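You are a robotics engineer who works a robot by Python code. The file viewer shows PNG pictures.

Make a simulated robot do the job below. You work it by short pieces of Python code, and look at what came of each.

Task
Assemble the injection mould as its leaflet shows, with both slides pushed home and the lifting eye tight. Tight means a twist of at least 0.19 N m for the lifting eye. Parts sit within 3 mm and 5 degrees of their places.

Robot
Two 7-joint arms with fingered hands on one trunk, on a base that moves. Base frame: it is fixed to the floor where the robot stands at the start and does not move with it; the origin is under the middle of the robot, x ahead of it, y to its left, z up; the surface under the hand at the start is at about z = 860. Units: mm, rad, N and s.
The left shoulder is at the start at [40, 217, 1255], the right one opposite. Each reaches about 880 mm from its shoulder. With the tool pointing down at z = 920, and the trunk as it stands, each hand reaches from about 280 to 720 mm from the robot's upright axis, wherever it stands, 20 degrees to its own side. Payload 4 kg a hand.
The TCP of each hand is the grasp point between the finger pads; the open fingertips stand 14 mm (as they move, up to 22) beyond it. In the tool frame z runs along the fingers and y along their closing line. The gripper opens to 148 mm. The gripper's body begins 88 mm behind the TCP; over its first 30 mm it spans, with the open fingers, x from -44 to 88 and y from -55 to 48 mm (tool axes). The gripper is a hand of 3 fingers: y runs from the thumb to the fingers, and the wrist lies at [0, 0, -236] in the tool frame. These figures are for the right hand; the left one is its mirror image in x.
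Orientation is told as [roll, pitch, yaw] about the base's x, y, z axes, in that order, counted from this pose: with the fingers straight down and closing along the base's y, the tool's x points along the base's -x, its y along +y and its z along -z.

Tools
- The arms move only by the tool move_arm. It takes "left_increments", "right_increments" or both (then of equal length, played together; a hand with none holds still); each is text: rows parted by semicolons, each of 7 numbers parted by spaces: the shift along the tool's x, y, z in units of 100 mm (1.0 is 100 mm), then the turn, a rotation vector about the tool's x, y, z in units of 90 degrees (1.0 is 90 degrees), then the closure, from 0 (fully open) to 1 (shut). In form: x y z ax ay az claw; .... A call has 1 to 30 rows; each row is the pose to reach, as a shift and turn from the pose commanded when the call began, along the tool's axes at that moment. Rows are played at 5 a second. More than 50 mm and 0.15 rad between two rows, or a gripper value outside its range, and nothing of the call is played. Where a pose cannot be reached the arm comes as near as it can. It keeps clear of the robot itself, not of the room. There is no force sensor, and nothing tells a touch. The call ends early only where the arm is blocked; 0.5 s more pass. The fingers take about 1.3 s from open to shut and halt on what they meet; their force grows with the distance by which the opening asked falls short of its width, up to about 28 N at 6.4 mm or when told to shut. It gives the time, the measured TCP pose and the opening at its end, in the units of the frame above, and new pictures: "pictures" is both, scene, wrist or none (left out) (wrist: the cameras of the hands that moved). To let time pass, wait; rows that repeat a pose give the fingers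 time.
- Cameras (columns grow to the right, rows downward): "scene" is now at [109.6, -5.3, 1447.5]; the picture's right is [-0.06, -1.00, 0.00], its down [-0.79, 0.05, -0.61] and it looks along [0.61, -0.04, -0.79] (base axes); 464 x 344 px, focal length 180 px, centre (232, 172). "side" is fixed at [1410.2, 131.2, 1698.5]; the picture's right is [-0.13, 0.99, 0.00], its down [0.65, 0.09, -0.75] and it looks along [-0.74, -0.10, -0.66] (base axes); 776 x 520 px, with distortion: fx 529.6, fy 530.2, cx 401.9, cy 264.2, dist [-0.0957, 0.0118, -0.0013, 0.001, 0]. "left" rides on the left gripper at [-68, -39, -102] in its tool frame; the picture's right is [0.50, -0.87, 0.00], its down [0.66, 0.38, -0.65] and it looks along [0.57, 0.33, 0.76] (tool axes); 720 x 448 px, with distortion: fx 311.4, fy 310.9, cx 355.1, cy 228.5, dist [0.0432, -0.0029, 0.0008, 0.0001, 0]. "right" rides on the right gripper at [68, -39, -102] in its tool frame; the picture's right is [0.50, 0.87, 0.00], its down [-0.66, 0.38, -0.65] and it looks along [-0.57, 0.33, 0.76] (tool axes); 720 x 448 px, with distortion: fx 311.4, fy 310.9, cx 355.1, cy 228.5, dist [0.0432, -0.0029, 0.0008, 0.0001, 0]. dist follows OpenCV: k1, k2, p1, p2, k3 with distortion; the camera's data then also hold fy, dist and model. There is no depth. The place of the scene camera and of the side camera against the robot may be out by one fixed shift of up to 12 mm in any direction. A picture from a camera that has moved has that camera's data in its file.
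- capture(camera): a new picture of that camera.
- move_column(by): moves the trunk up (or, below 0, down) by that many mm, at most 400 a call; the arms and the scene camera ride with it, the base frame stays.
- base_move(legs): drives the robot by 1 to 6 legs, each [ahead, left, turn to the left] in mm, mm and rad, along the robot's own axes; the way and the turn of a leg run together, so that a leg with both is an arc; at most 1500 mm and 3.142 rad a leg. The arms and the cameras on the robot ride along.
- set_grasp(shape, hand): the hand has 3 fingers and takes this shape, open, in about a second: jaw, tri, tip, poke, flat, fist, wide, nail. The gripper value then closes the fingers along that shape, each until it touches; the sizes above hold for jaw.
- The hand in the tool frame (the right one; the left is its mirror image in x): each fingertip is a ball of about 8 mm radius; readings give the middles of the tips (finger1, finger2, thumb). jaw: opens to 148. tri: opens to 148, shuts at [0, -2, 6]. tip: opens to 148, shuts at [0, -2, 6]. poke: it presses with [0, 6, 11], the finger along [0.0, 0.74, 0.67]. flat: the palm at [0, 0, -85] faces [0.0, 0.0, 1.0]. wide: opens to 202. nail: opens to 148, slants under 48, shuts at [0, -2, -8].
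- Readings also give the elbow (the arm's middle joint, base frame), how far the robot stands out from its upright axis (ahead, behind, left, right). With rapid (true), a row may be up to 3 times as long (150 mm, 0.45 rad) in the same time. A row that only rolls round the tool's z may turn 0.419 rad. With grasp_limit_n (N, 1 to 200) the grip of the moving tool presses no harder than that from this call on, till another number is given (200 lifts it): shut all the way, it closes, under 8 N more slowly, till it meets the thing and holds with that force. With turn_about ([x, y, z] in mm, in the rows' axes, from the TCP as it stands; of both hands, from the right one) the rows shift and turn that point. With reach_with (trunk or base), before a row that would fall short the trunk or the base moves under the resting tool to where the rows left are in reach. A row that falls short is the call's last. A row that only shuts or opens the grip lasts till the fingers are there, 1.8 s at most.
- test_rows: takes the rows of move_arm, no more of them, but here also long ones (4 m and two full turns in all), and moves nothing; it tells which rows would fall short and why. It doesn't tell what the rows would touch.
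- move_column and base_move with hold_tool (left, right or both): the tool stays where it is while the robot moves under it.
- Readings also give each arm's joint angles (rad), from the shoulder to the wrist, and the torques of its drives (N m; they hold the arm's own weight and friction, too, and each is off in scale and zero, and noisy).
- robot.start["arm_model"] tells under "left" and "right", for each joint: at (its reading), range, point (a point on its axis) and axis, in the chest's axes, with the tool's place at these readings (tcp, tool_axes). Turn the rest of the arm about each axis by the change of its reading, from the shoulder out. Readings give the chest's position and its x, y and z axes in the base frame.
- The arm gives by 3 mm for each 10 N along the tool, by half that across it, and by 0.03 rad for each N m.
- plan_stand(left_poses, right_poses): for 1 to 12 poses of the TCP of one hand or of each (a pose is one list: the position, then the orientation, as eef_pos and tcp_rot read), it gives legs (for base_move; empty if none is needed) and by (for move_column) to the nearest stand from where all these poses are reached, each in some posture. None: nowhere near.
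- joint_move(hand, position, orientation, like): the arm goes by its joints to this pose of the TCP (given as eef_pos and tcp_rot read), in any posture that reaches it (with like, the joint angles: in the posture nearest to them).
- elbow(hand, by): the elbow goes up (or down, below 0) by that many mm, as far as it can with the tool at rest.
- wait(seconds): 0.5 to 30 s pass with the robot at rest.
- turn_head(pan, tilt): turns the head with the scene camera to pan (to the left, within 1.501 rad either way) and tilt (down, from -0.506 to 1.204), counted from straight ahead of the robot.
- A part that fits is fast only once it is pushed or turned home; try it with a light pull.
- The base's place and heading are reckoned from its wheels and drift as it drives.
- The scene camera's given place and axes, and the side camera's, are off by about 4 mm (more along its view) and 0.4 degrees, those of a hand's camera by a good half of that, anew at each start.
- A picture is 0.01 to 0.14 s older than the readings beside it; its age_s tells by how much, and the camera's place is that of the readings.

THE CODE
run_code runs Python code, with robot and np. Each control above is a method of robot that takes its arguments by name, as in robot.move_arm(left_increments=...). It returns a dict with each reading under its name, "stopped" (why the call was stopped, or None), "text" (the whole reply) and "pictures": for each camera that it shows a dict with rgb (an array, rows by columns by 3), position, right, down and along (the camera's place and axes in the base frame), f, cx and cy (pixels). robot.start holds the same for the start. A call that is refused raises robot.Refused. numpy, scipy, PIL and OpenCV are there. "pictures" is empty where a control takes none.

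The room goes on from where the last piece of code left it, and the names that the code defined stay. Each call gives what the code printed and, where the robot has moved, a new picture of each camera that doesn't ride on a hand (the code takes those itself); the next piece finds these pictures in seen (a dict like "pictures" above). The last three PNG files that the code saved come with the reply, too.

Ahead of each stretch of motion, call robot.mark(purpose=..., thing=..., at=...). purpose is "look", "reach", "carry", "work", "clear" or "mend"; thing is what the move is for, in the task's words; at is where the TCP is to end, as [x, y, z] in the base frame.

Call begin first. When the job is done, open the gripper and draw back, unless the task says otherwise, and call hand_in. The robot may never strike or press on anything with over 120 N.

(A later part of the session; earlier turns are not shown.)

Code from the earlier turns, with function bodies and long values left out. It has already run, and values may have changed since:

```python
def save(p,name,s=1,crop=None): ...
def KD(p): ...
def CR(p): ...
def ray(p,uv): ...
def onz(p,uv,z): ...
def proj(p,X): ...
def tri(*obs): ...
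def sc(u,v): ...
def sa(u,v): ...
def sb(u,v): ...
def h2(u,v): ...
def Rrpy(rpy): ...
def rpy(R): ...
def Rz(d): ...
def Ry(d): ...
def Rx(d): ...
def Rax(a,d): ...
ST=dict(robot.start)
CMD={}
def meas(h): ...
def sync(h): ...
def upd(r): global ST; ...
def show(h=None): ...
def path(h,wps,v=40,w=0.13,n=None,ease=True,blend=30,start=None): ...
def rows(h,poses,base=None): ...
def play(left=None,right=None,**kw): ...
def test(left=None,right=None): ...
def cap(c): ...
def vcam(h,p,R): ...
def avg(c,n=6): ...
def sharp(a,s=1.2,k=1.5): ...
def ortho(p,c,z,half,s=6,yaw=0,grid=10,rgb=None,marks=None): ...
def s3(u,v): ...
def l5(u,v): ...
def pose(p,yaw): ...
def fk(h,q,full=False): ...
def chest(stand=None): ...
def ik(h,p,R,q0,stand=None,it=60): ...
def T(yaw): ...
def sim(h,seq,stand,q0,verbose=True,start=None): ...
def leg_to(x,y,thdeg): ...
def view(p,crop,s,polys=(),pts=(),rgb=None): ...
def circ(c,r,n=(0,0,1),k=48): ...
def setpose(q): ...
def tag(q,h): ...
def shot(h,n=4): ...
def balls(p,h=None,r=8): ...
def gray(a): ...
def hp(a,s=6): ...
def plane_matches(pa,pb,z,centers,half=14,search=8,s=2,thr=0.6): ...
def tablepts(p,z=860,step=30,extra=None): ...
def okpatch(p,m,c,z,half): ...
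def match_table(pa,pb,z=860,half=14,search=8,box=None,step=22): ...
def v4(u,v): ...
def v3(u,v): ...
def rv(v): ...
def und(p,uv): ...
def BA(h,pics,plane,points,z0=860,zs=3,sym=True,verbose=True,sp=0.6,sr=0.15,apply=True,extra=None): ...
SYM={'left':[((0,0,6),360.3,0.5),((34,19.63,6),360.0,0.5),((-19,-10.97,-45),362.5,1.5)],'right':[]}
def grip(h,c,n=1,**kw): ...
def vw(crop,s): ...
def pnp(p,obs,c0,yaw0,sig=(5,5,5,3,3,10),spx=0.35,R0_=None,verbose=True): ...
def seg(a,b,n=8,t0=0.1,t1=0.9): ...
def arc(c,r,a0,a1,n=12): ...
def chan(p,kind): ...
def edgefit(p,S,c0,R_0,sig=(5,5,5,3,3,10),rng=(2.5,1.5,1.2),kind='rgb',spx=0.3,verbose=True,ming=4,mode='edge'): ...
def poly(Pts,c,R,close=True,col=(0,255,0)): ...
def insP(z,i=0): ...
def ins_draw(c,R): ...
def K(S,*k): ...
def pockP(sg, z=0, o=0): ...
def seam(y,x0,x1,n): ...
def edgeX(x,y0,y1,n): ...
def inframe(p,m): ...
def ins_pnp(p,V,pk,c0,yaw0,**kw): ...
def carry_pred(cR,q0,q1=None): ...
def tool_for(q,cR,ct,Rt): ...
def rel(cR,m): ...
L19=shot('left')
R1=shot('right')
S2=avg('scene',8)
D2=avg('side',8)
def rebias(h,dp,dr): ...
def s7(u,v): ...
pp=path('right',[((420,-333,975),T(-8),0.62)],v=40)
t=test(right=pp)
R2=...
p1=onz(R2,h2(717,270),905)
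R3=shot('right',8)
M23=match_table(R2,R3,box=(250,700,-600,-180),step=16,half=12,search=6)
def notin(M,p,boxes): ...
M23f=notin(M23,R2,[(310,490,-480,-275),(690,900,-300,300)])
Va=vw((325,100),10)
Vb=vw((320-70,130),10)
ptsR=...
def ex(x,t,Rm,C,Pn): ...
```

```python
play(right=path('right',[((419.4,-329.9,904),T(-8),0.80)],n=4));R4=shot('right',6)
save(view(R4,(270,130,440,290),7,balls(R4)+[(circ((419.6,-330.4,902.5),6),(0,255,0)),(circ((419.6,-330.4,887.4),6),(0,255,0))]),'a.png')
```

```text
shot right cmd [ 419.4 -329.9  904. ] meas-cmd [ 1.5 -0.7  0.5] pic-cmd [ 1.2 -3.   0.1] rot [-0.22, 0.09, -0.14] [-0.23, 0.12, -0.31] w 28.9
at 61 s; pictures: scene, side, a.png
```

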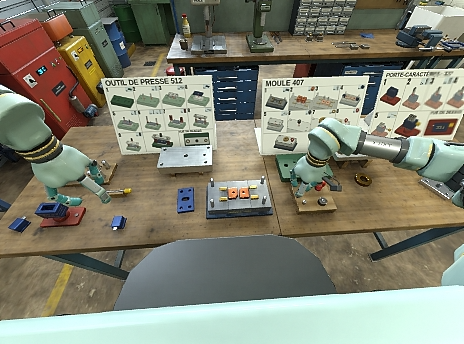

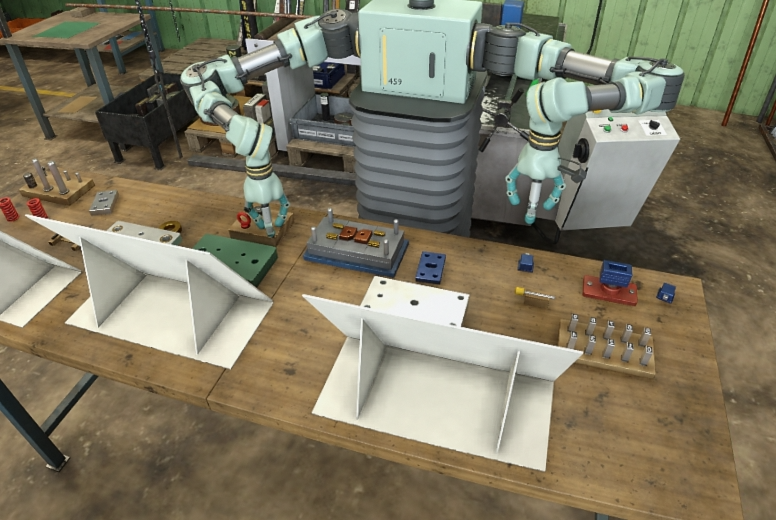

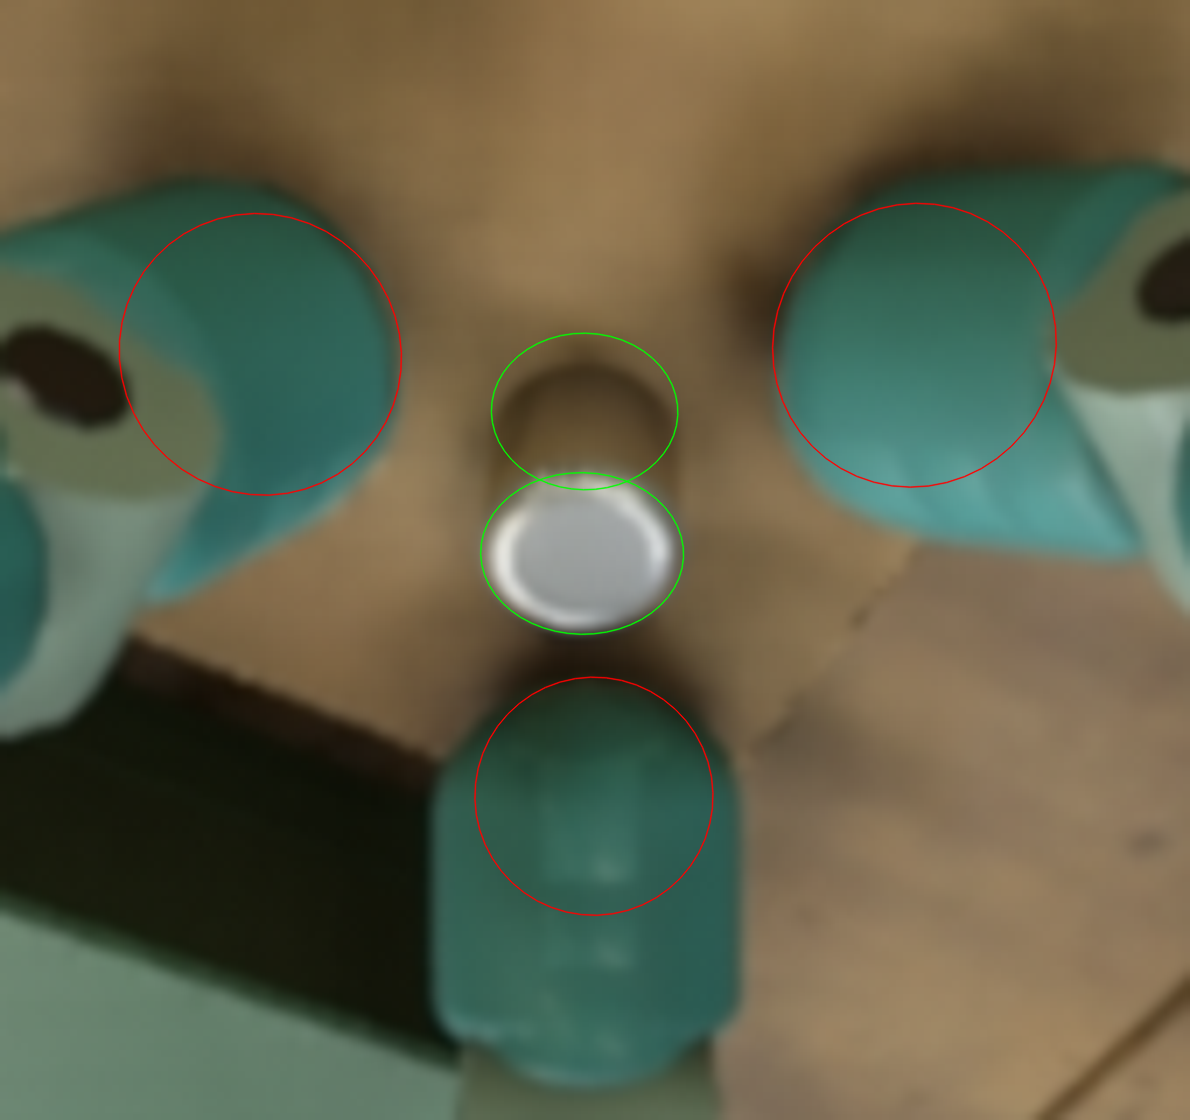

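```python
grip('right',1.0,grasp_limit_n=8)
print(ST['right_fingertips'],ST['right_grip_width'],ST['time_s'])
R5=shot('right',6)
robot.mark(purpose='carry',thing='the first core pin',at=[442,-86,934])
p=CMD['right'][0]
play(right=[(p+[0,0,d],T(-8),1.0) for d in (3,9,17,26,36,45)])
R6=shot('right',8);print(ST['right_fingertips'])
save(np.hstack([view(R5,(300,140,410,280),7,balls(R5),rgb=sharp(R5['rgb'])),view(R6,(300,140,410,280),7,rgb=sharp(R6['rgb']))]),'a.png')
```

```text
[[12.4, 6.9, 5.9], [-12.8, 6.8, 5.8], [-0.2, -12.3, 5.8]] 12.6 61.4
shot right cmd [ 419.4 -329.9  904. ] meas-cmd [ 1.5 -1.   0.6] pic-cmd [ 1.2 -3.4  0.3] rot [-0.22, 0.09, -0.14] [-0.24, 0.14, -0.32] w 12.6
shot right cmd [ 419.4 -329.9  949. ] meas-cmd [ 1.4 -0.9 -0.3] pic-cmd [ 1.8 -3.5  0.4] rot [-0.09, 0.19, -0.14] [-0.02, 0.16, -0.29] w 9.7
[[9.8, 5.7, 5.1], [-9.9, 5.9, 4.5], [-0.4, -10.8, 4.9]]
at 63 s; pictures: scene, side, a.png
```

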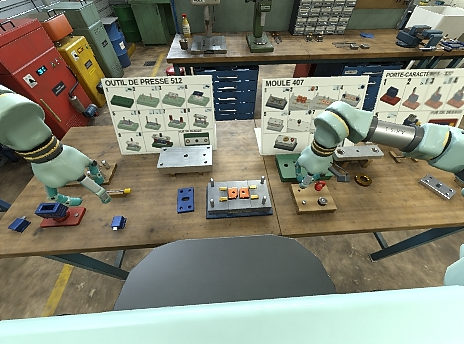

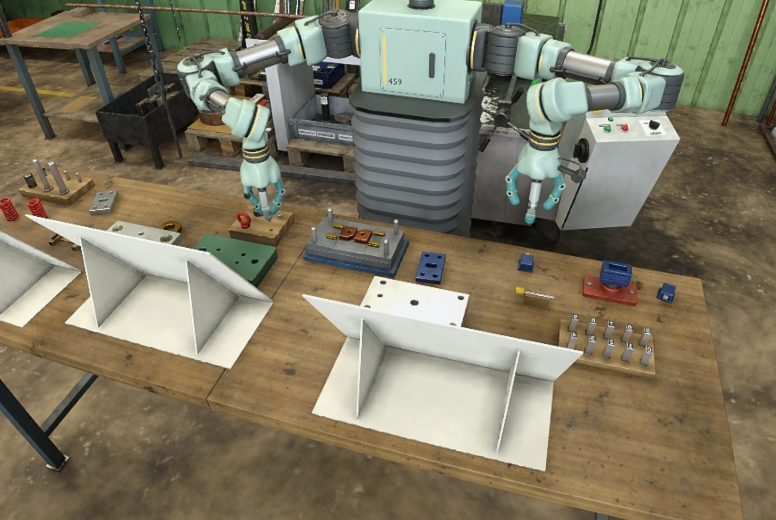

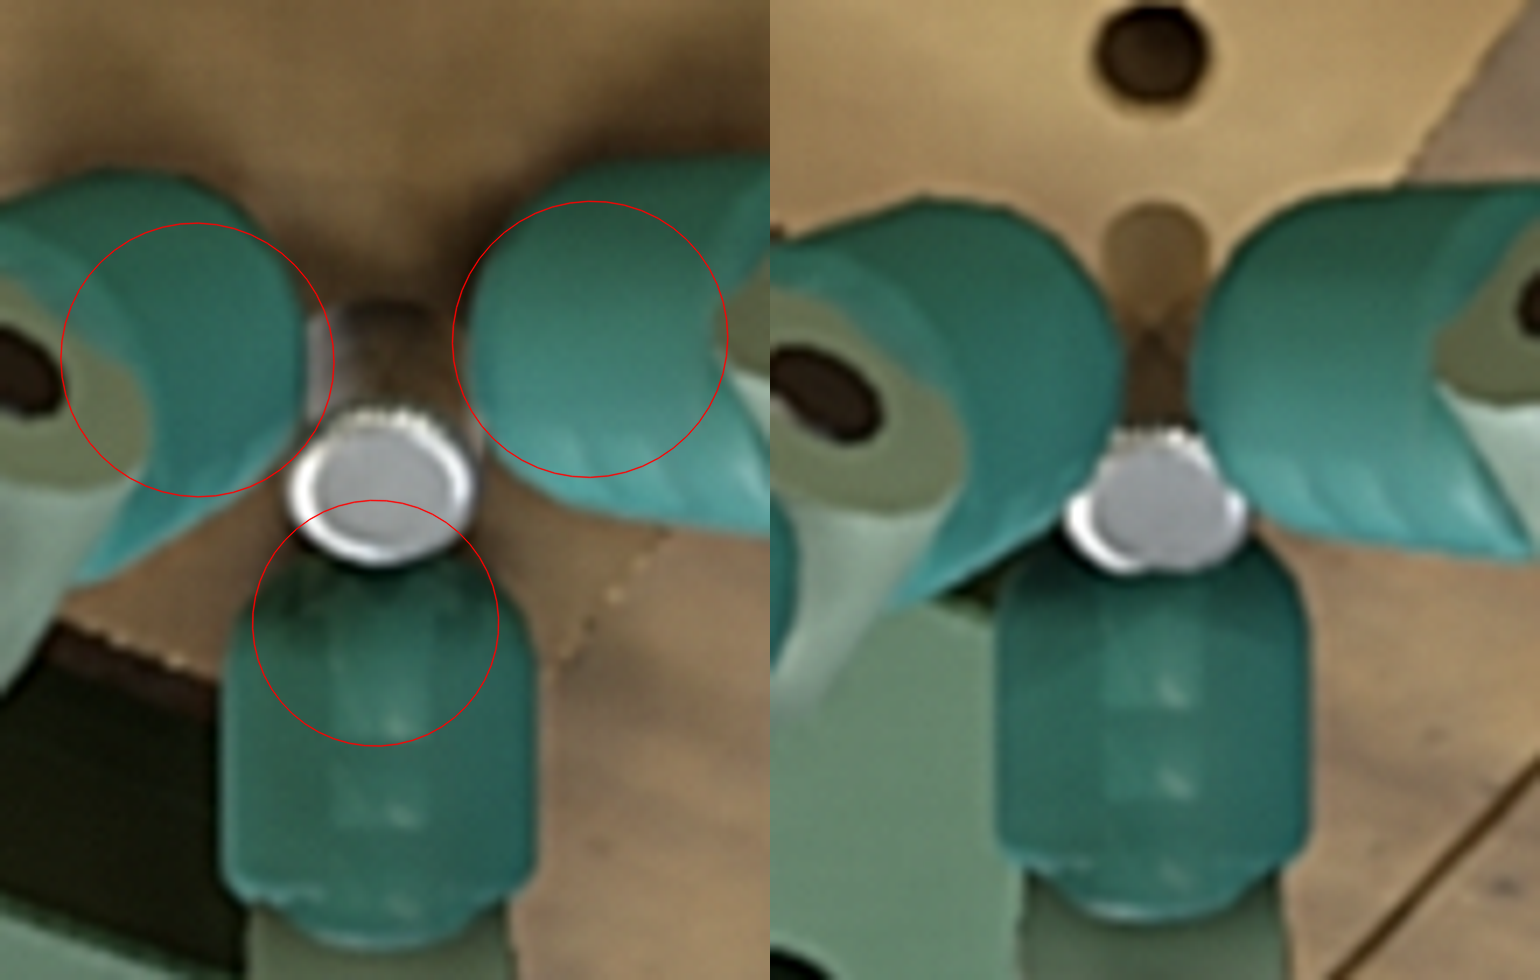

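```python
Vb=vw((300-110,140),7)
def intool(p,X): return p['cmd'][1].T@(np.array(X)-p['cmd'][0])
def onaxis(p,uv,c,off=0):
    """height at which the ray passes the upright line through c (off: horizontal distance short of it)"""
    o,d=ray(p,uv);u=np.array(c[:2])-o[:2];D=np.linalg.norm(u);u/=D;t=(D-off)/(d[:2]@u);X=o+d*t;return X
pc=R6['cmd'][0]
top=onaxis(R6,Vb(1158,507),pc);tip=onaxis(R6,Vb(1156,201),pc,3.2);print(top-pc,tip-pc, onz(R6,Vb(1152,57),890), onaxis(R5,vw((300,140),7)(383,490),R5['cmd'][0])-R5['cmd'][0])
pp=path('right',[((421,-310,988),),((440,-120,988),),((441.9,-86.1,962),)],v=40,blend=50)
play(right=pp);R7=shot('right',8);print(ST['right_fingertips'])
MCb=np.array([438.6,-107.5,908]);MRb=Rz(-7.7)
save(view(R7,(200,0,520,300),4.5,[poly([(-55,-104,0),(55,-104,0),(55,104,0),(-55,104,0)],MCb,MRb),(circ(MCb+MRb@[0,17,12],5.9),(0,255,0)),(circ(MCb+MRb@[0,-17,12],5.9),(0,255,0))],rgb=sharp(R7['rgb'])),'a.png')
```

```text
[-0.2  0.4  0.6] [ -3.  -1. -29.] [ 420.6 -329.8  890. ] [-0.   0.1 -1.1]
shot right cmd [441.9 -86.1 962. ] meas-cmd [ 2.3 -0.6  0.5] pic-cmd [ 2.3 -2.6  0.3] rot [0.14, -0.25, -0.25] [-0.06, -0.18, -0.16] w 9.6
[[9.8, 5.7, 5.1], [-10.6, 5.8, 5.9], [-0.4, -10.8, 4.9]]
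at 66 s; pictures: scene, side, a.png
```

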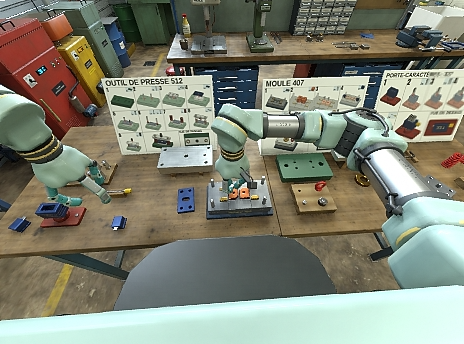

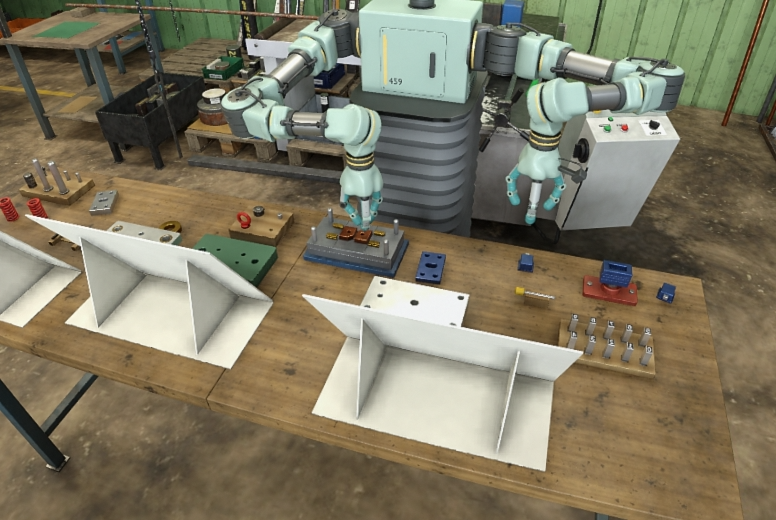

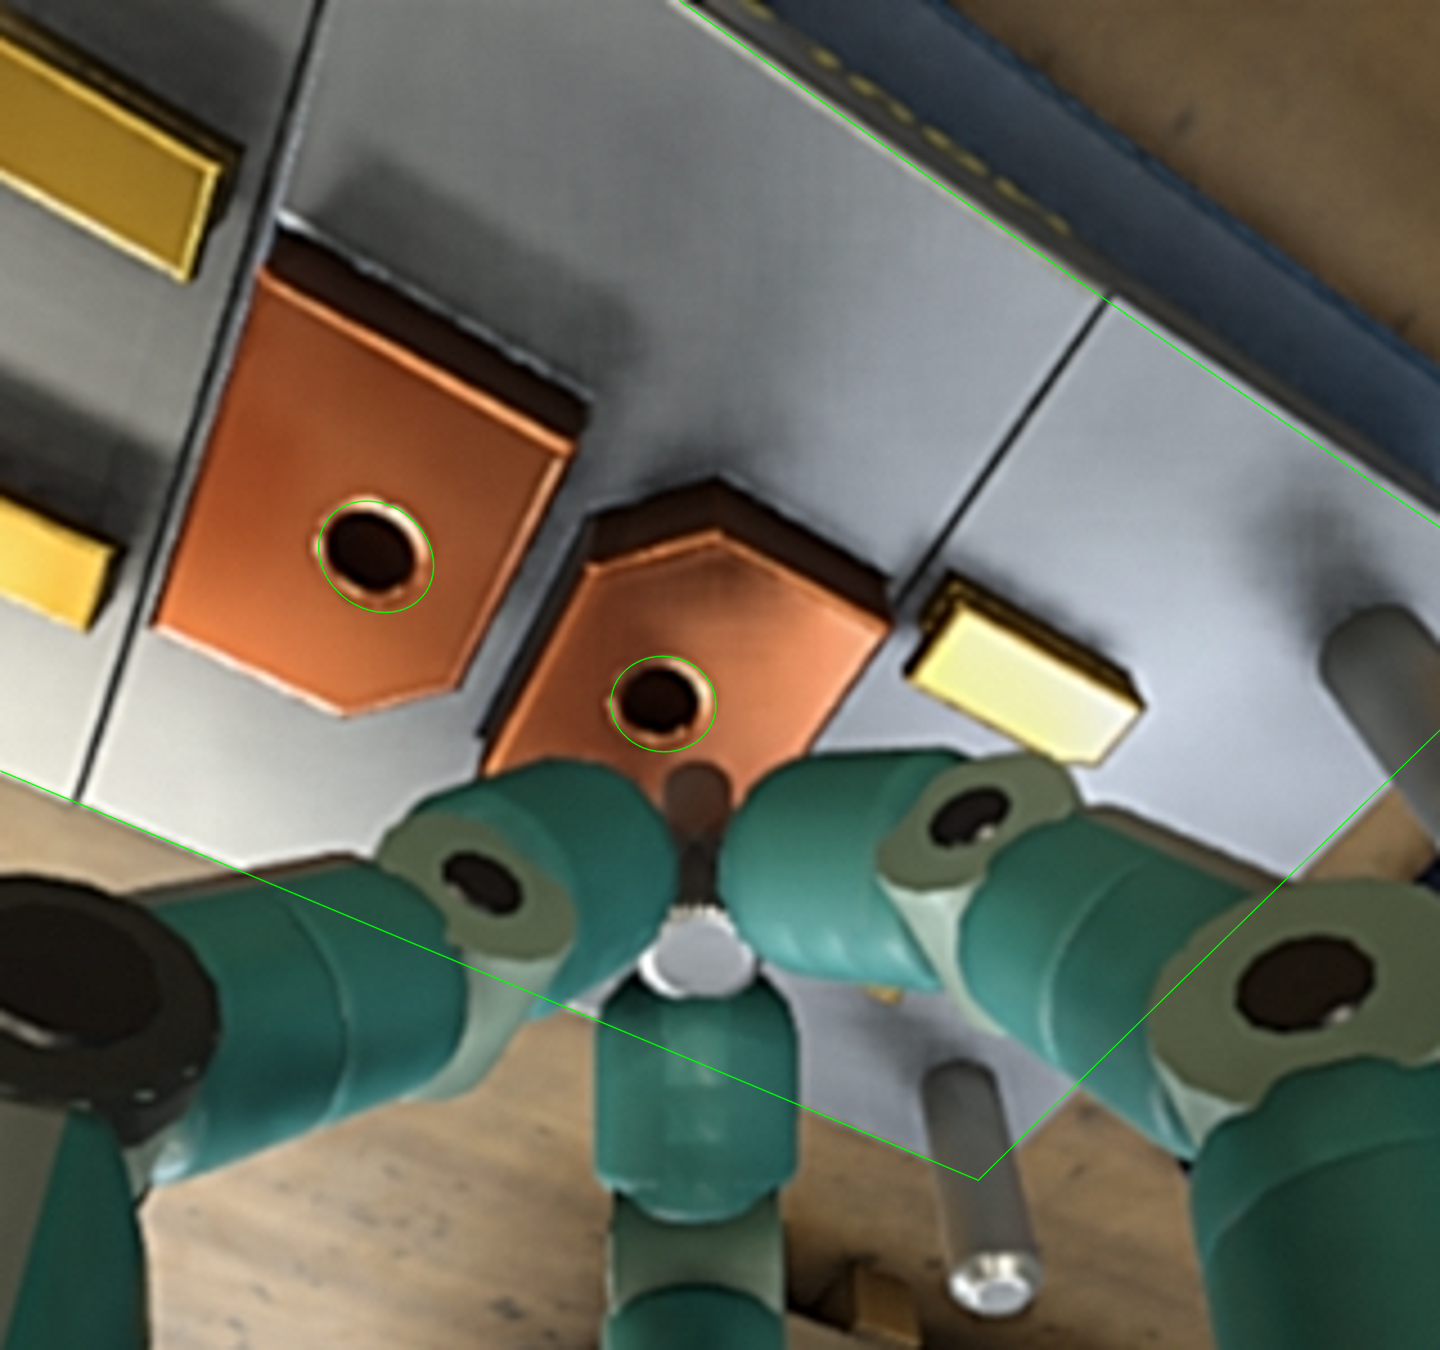

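```python
SMR=seam(-37.7,-45,50,16)+seam(37.7,-52,-24,7)+K(seg((-55,-15,-.6),(-55,75,-.6),12,0,1),'g')+K(seg((55,-45,-.7),(55,-18,-.7),6,0,1),'blue')+K(seg((-5,104,-.7),(0,104,-.7),2,0,1),'blue')
mr7=edgefit(R7,SMR,MCb,MRb,sig=(5,5,3,.3,.3,3),rng=(4,2.5,2),ming=2);print(np.round(edgefit.e,1))
q=inframe(R7,mr7)
a=ortho(q,(0,0),11.5,(28,42),14,0,grid=5,rgb=sharp(R7['rgb']));save(a,'a.png')
Lx=shot('left',8);uv=proj(Lx,CMD['right'][0])[0];print(uv)
save(view(Lx,(uv[0]-40,uv[1]-40,uv[0]+40,uv[1]+40),12,[(np.array([CMD['right'][0]+[0,0,z] for z in(0,-29)]),(255,0,0))]),'b.png')
```

```text
fit c [437.93, -108.32, 909.93] rpy [-0.14, 0.01, -7.5] sd [0.05, 0.04, 0.11, 0.25, 0.18, 0.06] n 39 / 43 rms 0.23
[ nan  0.1  0.2  0.1  0.   0.2  0.1  0.1 -0.1 -0.1 -0.3 -0.1 -0.1 -0.1 -0.2 -0.3  0.2  0.1 -0.  -0.  -0.  -0.  -0.1  nan -0.3 -0.2 -0.2 -0.2 -0.2 -0.4  0.4
  0.4  0.4  0.4  0.3 -0.1 -0.2  0.2  0.2  0.3 -0.1  nan  nan]
shot left cmd [ 441.7  286.4 1041.3] meas-cmd [0.9 0.1 0.2] pic-cmd [ 2.6  0.7 -1.3] rot [0.03, 0.11, -0.03] [0.02, 0.14, -0.22] w 61.9
[537.7 369.7]
at 66 s; pictures: a.png, b.png
```

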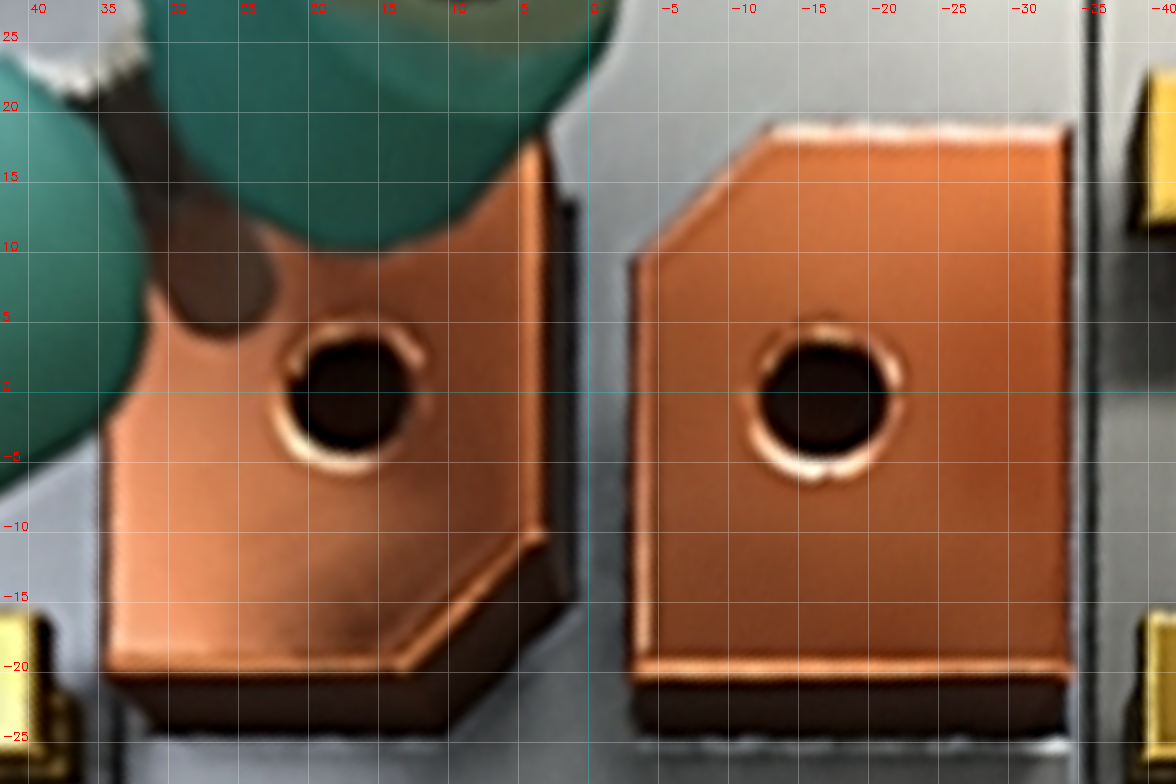

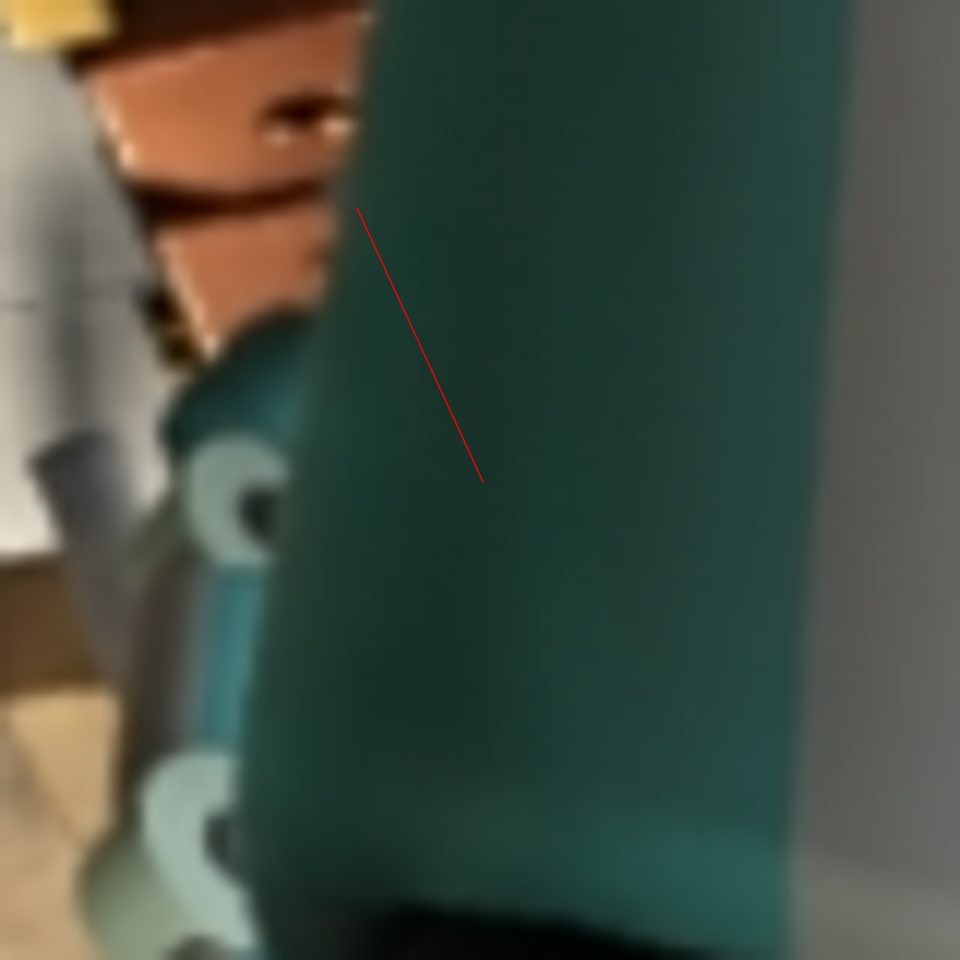

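```python
play(right=path('right',[((440.2,-91.2,953),)],n=3));R8=shot('right',8)
mr8=edgefit(R8,SMR,*mr7,sig=(3,3,2,.3,.3,2),rng=(4,2.5,2),ming=2)
hl=mr8[0]+mr8[1]@[0,17.2,11];print(hl,CMD['right'][0]-hl)
pc=CMD['right'][0]
save(view(R8,(295,125,415,245),9,[(circ(hl,5.9),(0,255,0)),(circ(pc+[0,0,-29],3.3),(255,0,0)),(circ([pc[0],pc[1],hl[2]],3.75),(255,255,0))],rgb=sharp(R8['rgb'])),'a.png')
```

```text
shot right cmd [440.2 -91.2 953. ] meas-cmd [ 0.5 -1.2  1.9] pic-cmd [-0.1 -2.4  0.7] rot [0.14, -0.25, -0.25] [0.03, -0.21, -0.22] w 7.9
fit c [438.72, -107.69, 909.08] rpy [-0.24, 0.02, -7.49] sd [0.04, 0.04, 0.11, 0.24, 0.2, 0.05] n 39 / 43 rms 0.26
[441.  -90.6 920. ] [-0.8 -0.6 33. ]
at 67 s; pictures: scene, side, a.png
```

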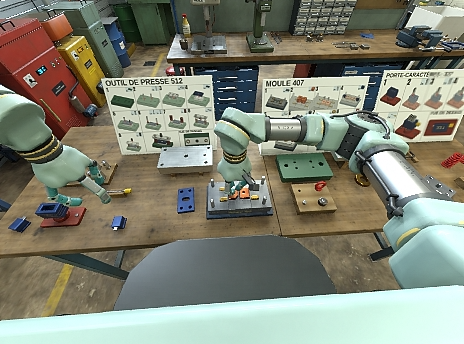

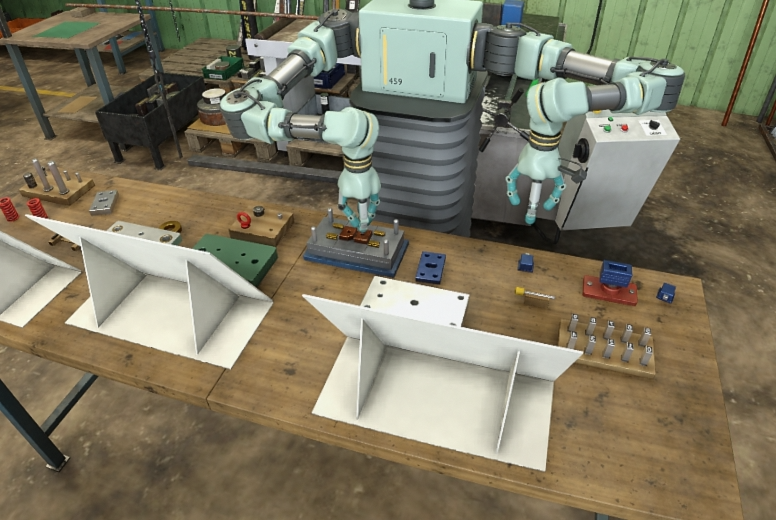

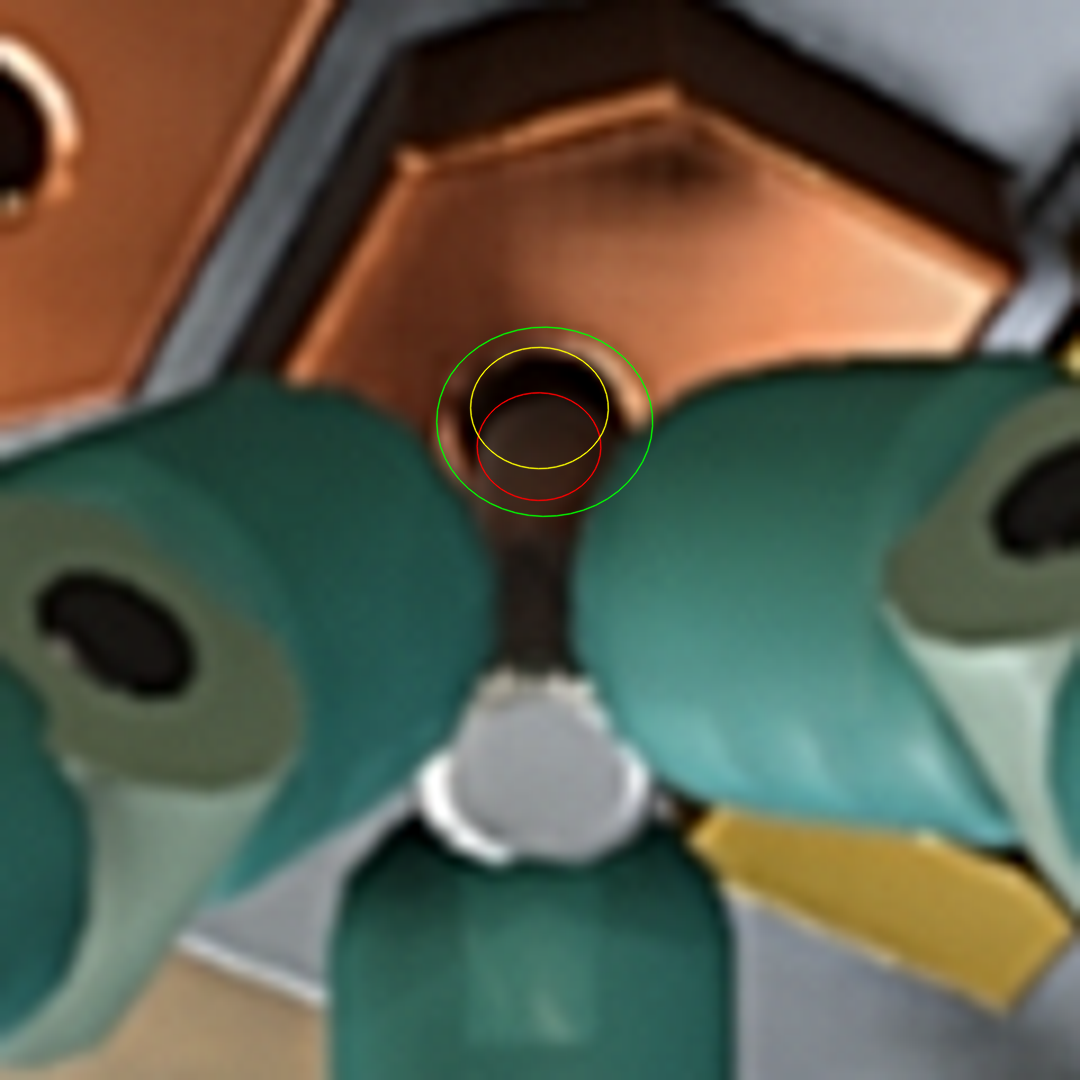

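```python
play(right=path('right',[((440.7,-90.9,934),)],n=5));R9=shot('right',8);print(ST['right_fingertips'])
mr9=edgefit(R9,SMR,*mr8,sig=(3,3,2,.3,.3,2),rng=(4,2.5,2),ming=2)
hl=mr9[0]+mr9[1]@[0,17.2,11];print(hl,CMD['right'][0]-hl)
save(view(R9,(295,125,415,245),9,[(circ(hl,5.9),(0,255,0))],rgb=sharp(R9['rgb'])),'a.png')
```

```text
shot right cmd [440.7 -90.9 934. ] meas-cmd [ 0.2 -1.1  2.5] pic-cmd [ 0.9 -3.1  0.4] rot [0.08, -0.24, -0.25] [-0.06, -0.21, -0.14] w 7.9
[[10.2, 6.0, 4.8], [-10.1, 5.0, 5.3], [-0.2, -11.4, 5.6]]
fit c [439.35, -107.18, 909.15] rpy [-0.33, 0.06, -7.47] sd [0.04, 0.04, 0.1, 0.23, 0.19, 0.05] n 36 / 43 rms 0.31
[441.6 -90.1 920.1] [-0.9 -0.8 13.9]
at 69 s; pictures: scene, side, a.png
```

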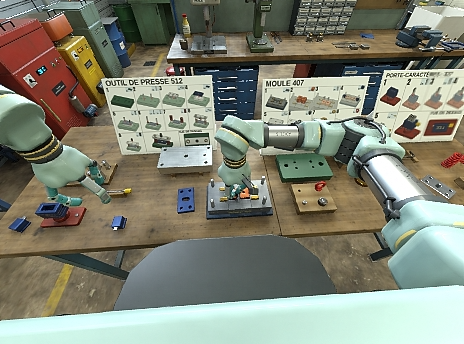

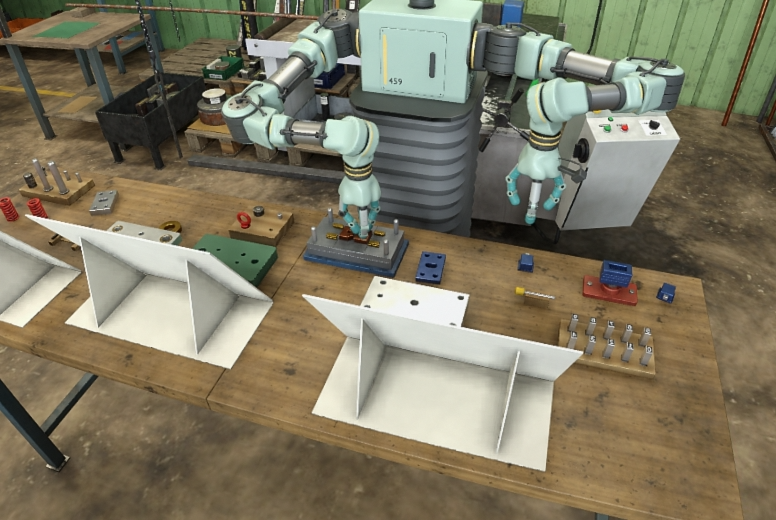

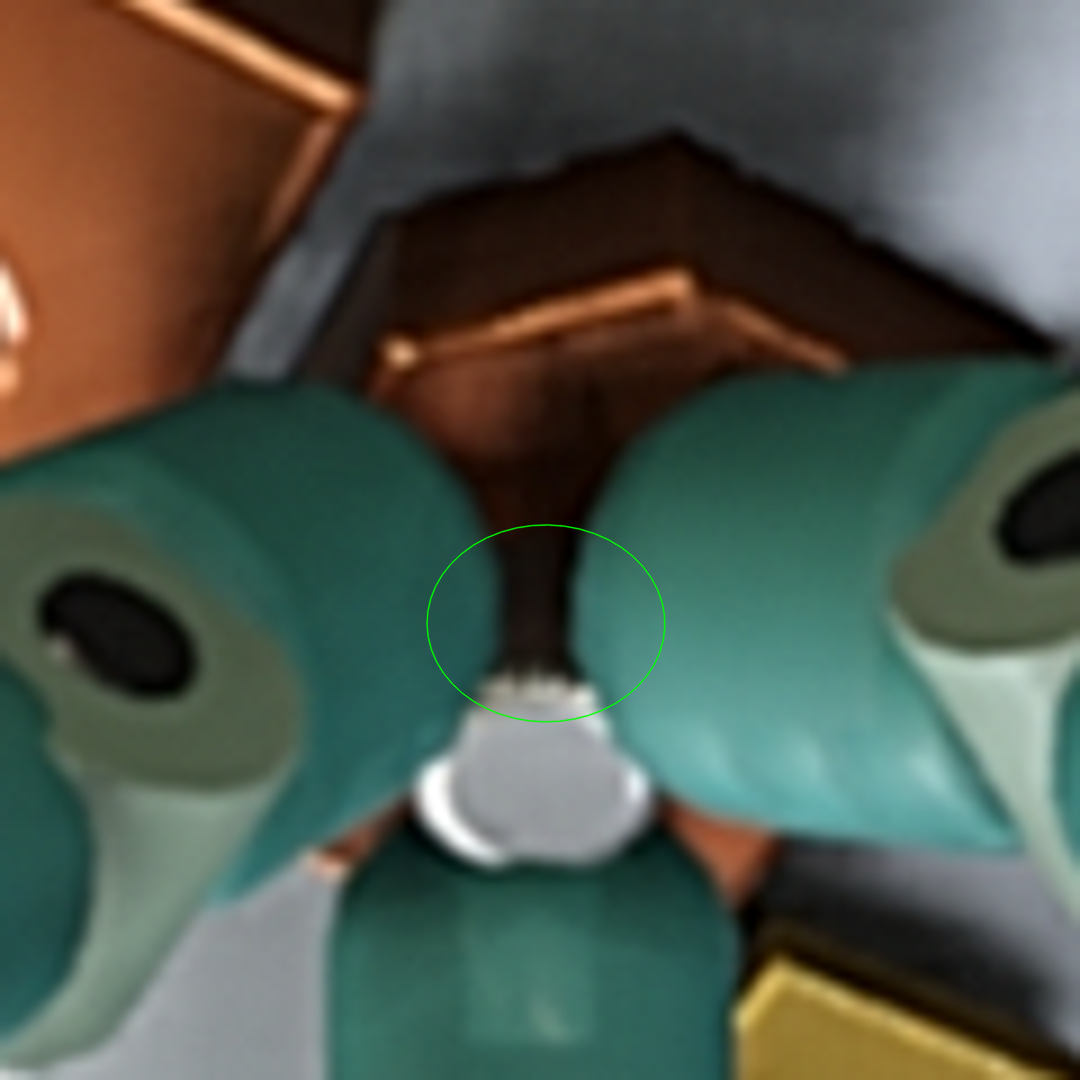

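```python
robot.mark(purpose='clear',thing='the first core pin',at=[440,-92,975])
grip('right',0.8)
robot.mark(purpose='reach',thing='the second core pin',at=[367.5,-323.7,904])
play(right=path('right',[((440.7,-91,980),),((372,-305,980),),((367.5,-323.5,922),)],v=40,blend=35))
R10=shot('right',8)
save(view(R10,(180,20,540,300),4,balls(R10)+[(circ((367.5,-323.7,902.5),6),(0,255,0)),(circ((367.5,-323.7,890),6),(0,255,0))],rgb=sharp(R10['rgb'])),'a.png')
save(avg('side',4),'b.png',10,(310,205,400,265))
```

```text
shot right cmd [ 367.5 -323.5  922. ] meas-cmd [ 4.2 -2.7 -1.8] pic-cmd [ 3.5 -2.9 -1.3] rot [0.14, -0.25, -0.25] [0.06, -0.13, -0.23] w 28.7
at 74 s; pictures: scene, side, a.png, b.png
```

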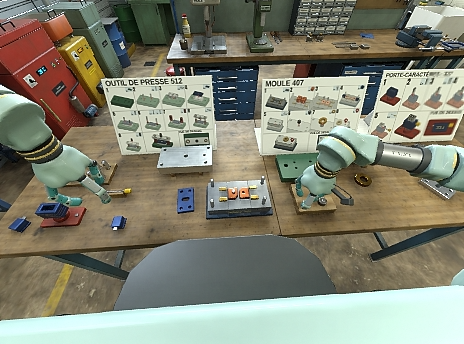

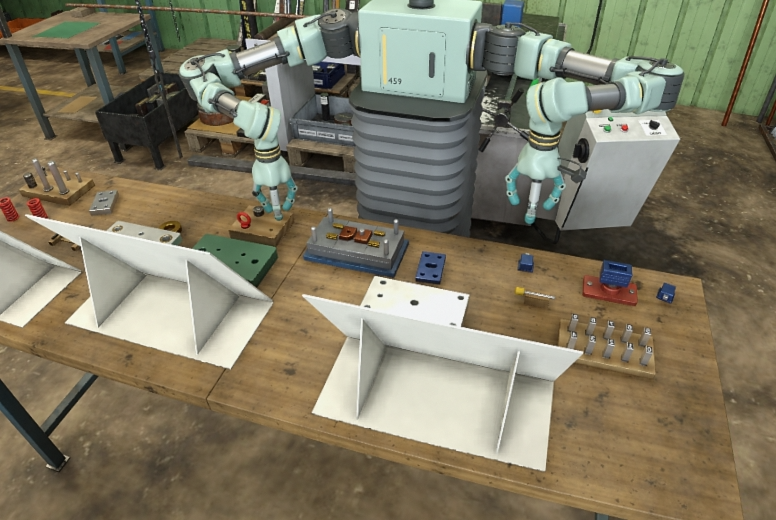

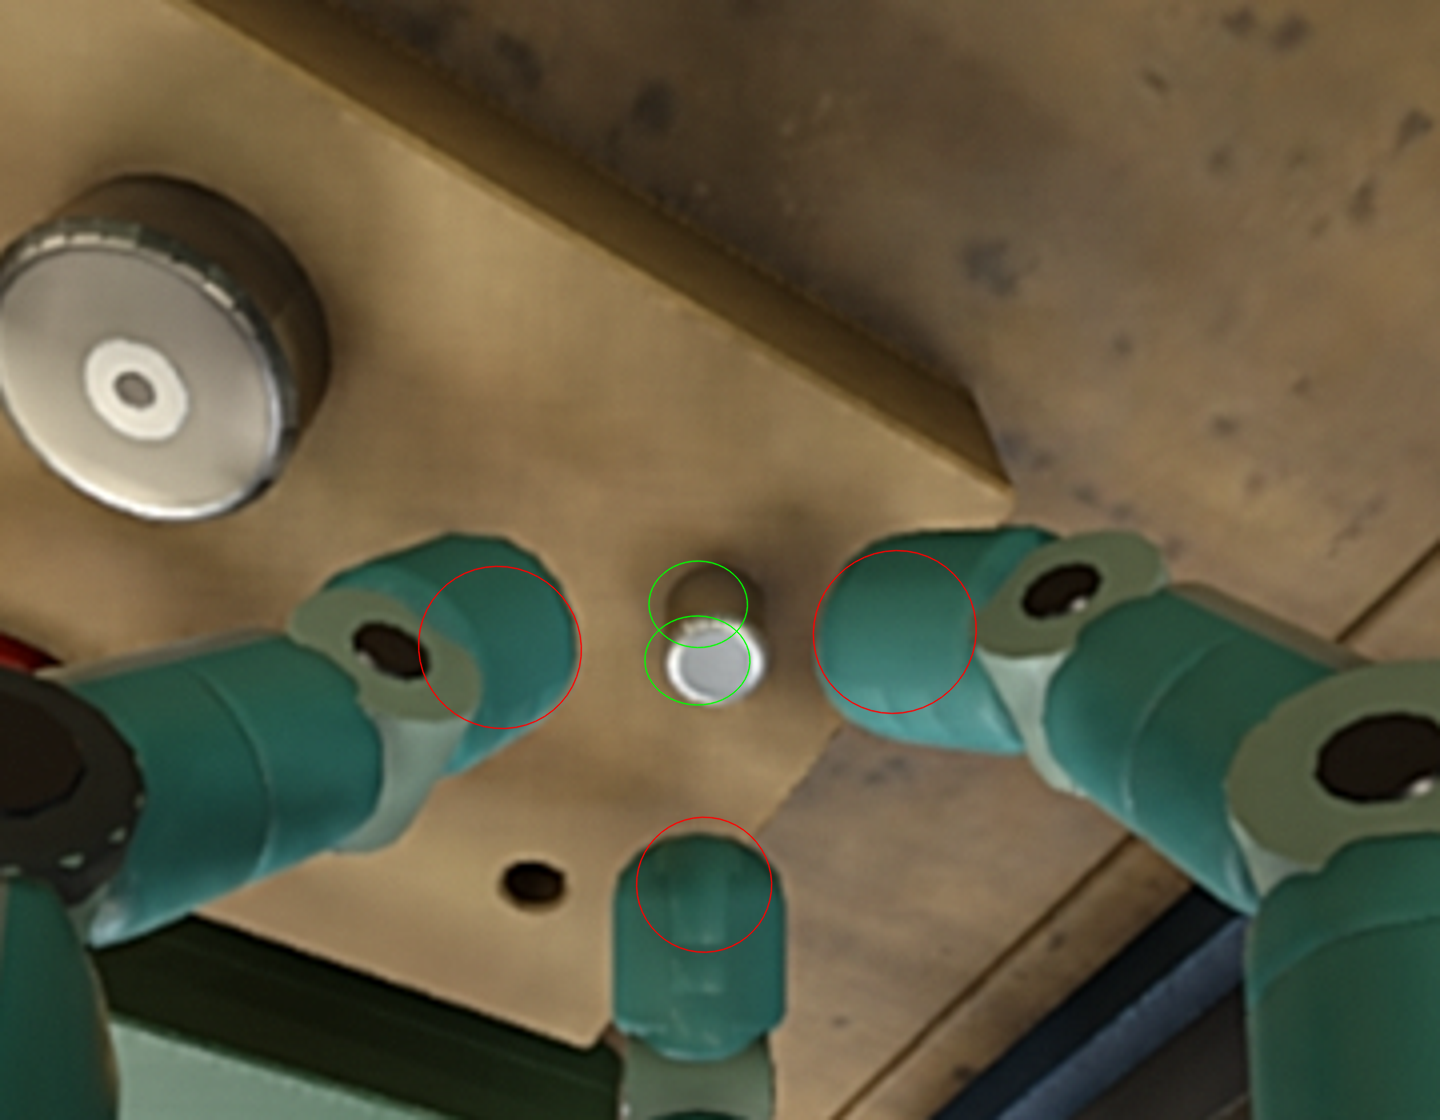

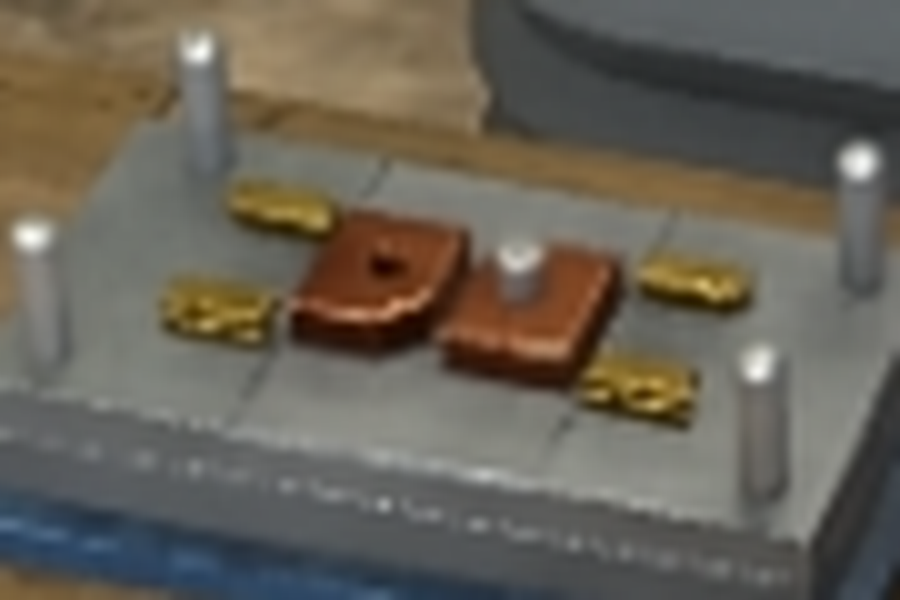

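```python
V=vw((180,20),4)
print('hole1',onz(R10,V(533,886),890),onz(R10,V(533,886),892),'pin',onz(R10,V(716,664),902.5),onz(R10,V(716,664),904),'bush',onz(R10,V(132,390),908))
p2=onz(R10,V(716,664),903.7)
play(right=path('right',[((p2[0]+0.3,p2[1]-0.3,905),)],n=3));R11=shot('right',6)
pc=CMD['right'][0]
save(view(R11,(290,140,420,270),7,[(circ(pc+[0,0,-1.3],6),(0,255,0))],rgb=sharp(R11['rgb'])),'a.png')
```

```text
hole1 [ 420.3 -328.8  890. ] [ 418.4 -329.2  892. ] pin [ 367.  -321.5  902.5] [ 366.1 -321.9  904. ] bush [ 356.2 -384.4  908. ]
shot right cmd [ 366.6 -322.1  905. ] meas-cmd [ 3.3 -1.   0.5] pic-cmd [ 2.3 -2.4 -1. ] rot [0.14, -0.25, -0.25] [0.09, -0.18, -0.09] w 28.9
at 75 s; pictures: scene, side, a.png
```

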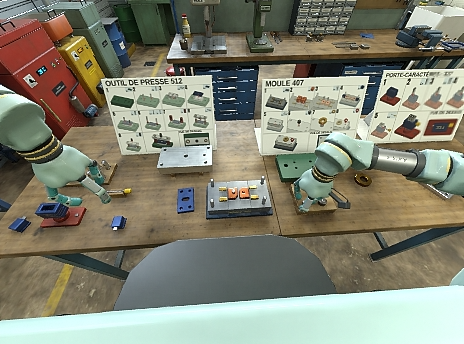

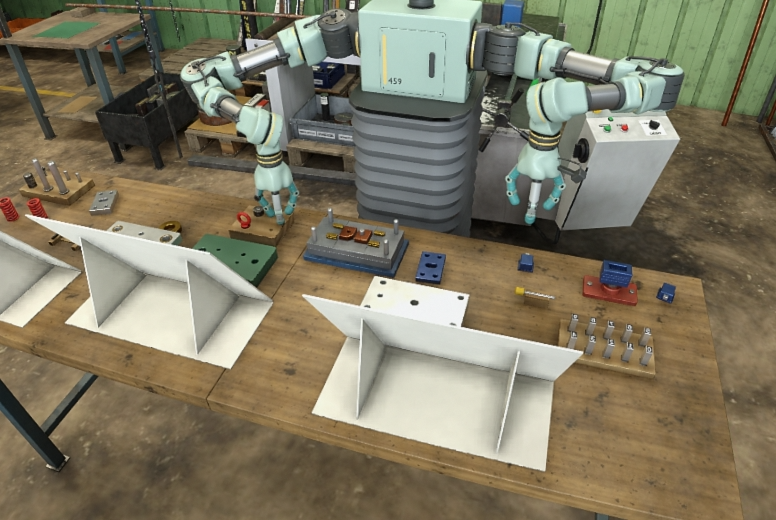

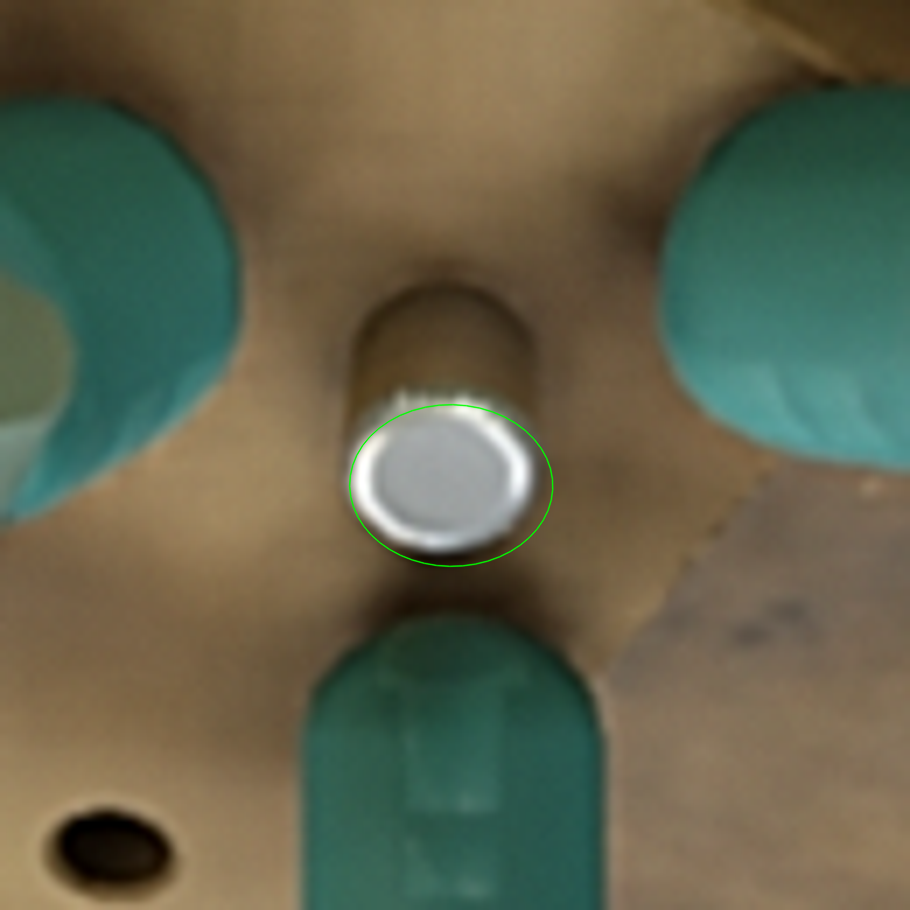

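```python
p=np.array([366.6,-322.4,904.3])
play(right=[(p,T(-8),1.0),(p,T(-8),1.0)],grasp_limit_n=8);print(ST['right_fingertips'],ST['right_grip_width'])
robot.mark(purpose='carry',thing='the second core pin',at=[436,-124,934])
st=(p+[0,0,26],T(-8),1.0)
pp=[(p+[0,0,d],T(-8),1.0) for d in (3,9,17,26)]+path('right',[((368,-315,990),),((432,-150,990),),((436,-124,955),)],v=36,blend=35,start=st)
play(right=pp);R12=shot('right',8);print(ST['right_fingertips'])
SMR2=seam(-37.7,-50,-25,8)+seam(-37.7,-10,10,5)+seam(37.7,-52,-24,7)+K(seg((-55,-40,-.6),(-55,60,-.6),12,0,1),'g')+K(seg((55,-90,-.7),(55,-62,-.7),5,0,1),'blue')
mr12=edgefit(R12,SMR2,*mr8,sig=(3,3,1.5,.3,.3,2),rng=(4,2.5,2),ming=2);print(np.round(edgefit.e,1))
hl=mr12[0]+mr12[1]@[-0.6,-16.6,11];pc=CMD['right'][0];print(hl,pc-hl)
save(view(R12,(255,85,455,265),7,[(circ(hl,5.9),(0,255,0)),(circ(pc+[0,0,-29],3.3),(255,0,0)),(circ([pc[0],pc[1],hl[2]],3.75),(255,255,0)),(circ(mr12[0]+mr12[1]@[0,17.2,23],6),(0,255,0))],rgb=sharp(R12['rgb'])),'a.png')
```

```text
[[11.0, 7.1, 5.5], [-10.0, 4.9, 5.7], [0.1, -9.6, 5.3]] 8.5
shot right cmd [ 436. -124.  955.] meas-cmd [ 3.  -2.8  0.9] pic-cmd [ 2.7 -5.6 -0.6] rot [0.08, 0.16, -0.25] [0.08, 0.27, -0.24] w 7.8
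[[11.0, 7.1, 5.5], [-10.1, 6.0, 5.8], [-0.6, -10.0, 6.4]]
fit c [437.82, -106.12, 909.56] rpy [-0.58, 0.05, -7.46] sd [0.05, 0.06, 0.12, 0.16, 0.24, 0.07] n 34 / 37 rms 0.33
[ 0.1  0.2 -0.1  0.   0.2  0.1  0.1  0.2 -0.  -0.1 -0.2 -0.2 -0.3  0.2  0.1  0.1 -0.1 -0.1 -0.1 -0.   1.7 -0.1 -0.1 -0.1 -0.1 -0.  -0.1 -0.2  nan  0.4  0.3
  0.2  nan  0.  -0.  -0.1  nan]
[ 435.1 -122.4  920.7] [ 0.9 -1.6 34.3]
at 80 s; pictures: scene, side, a.png
```

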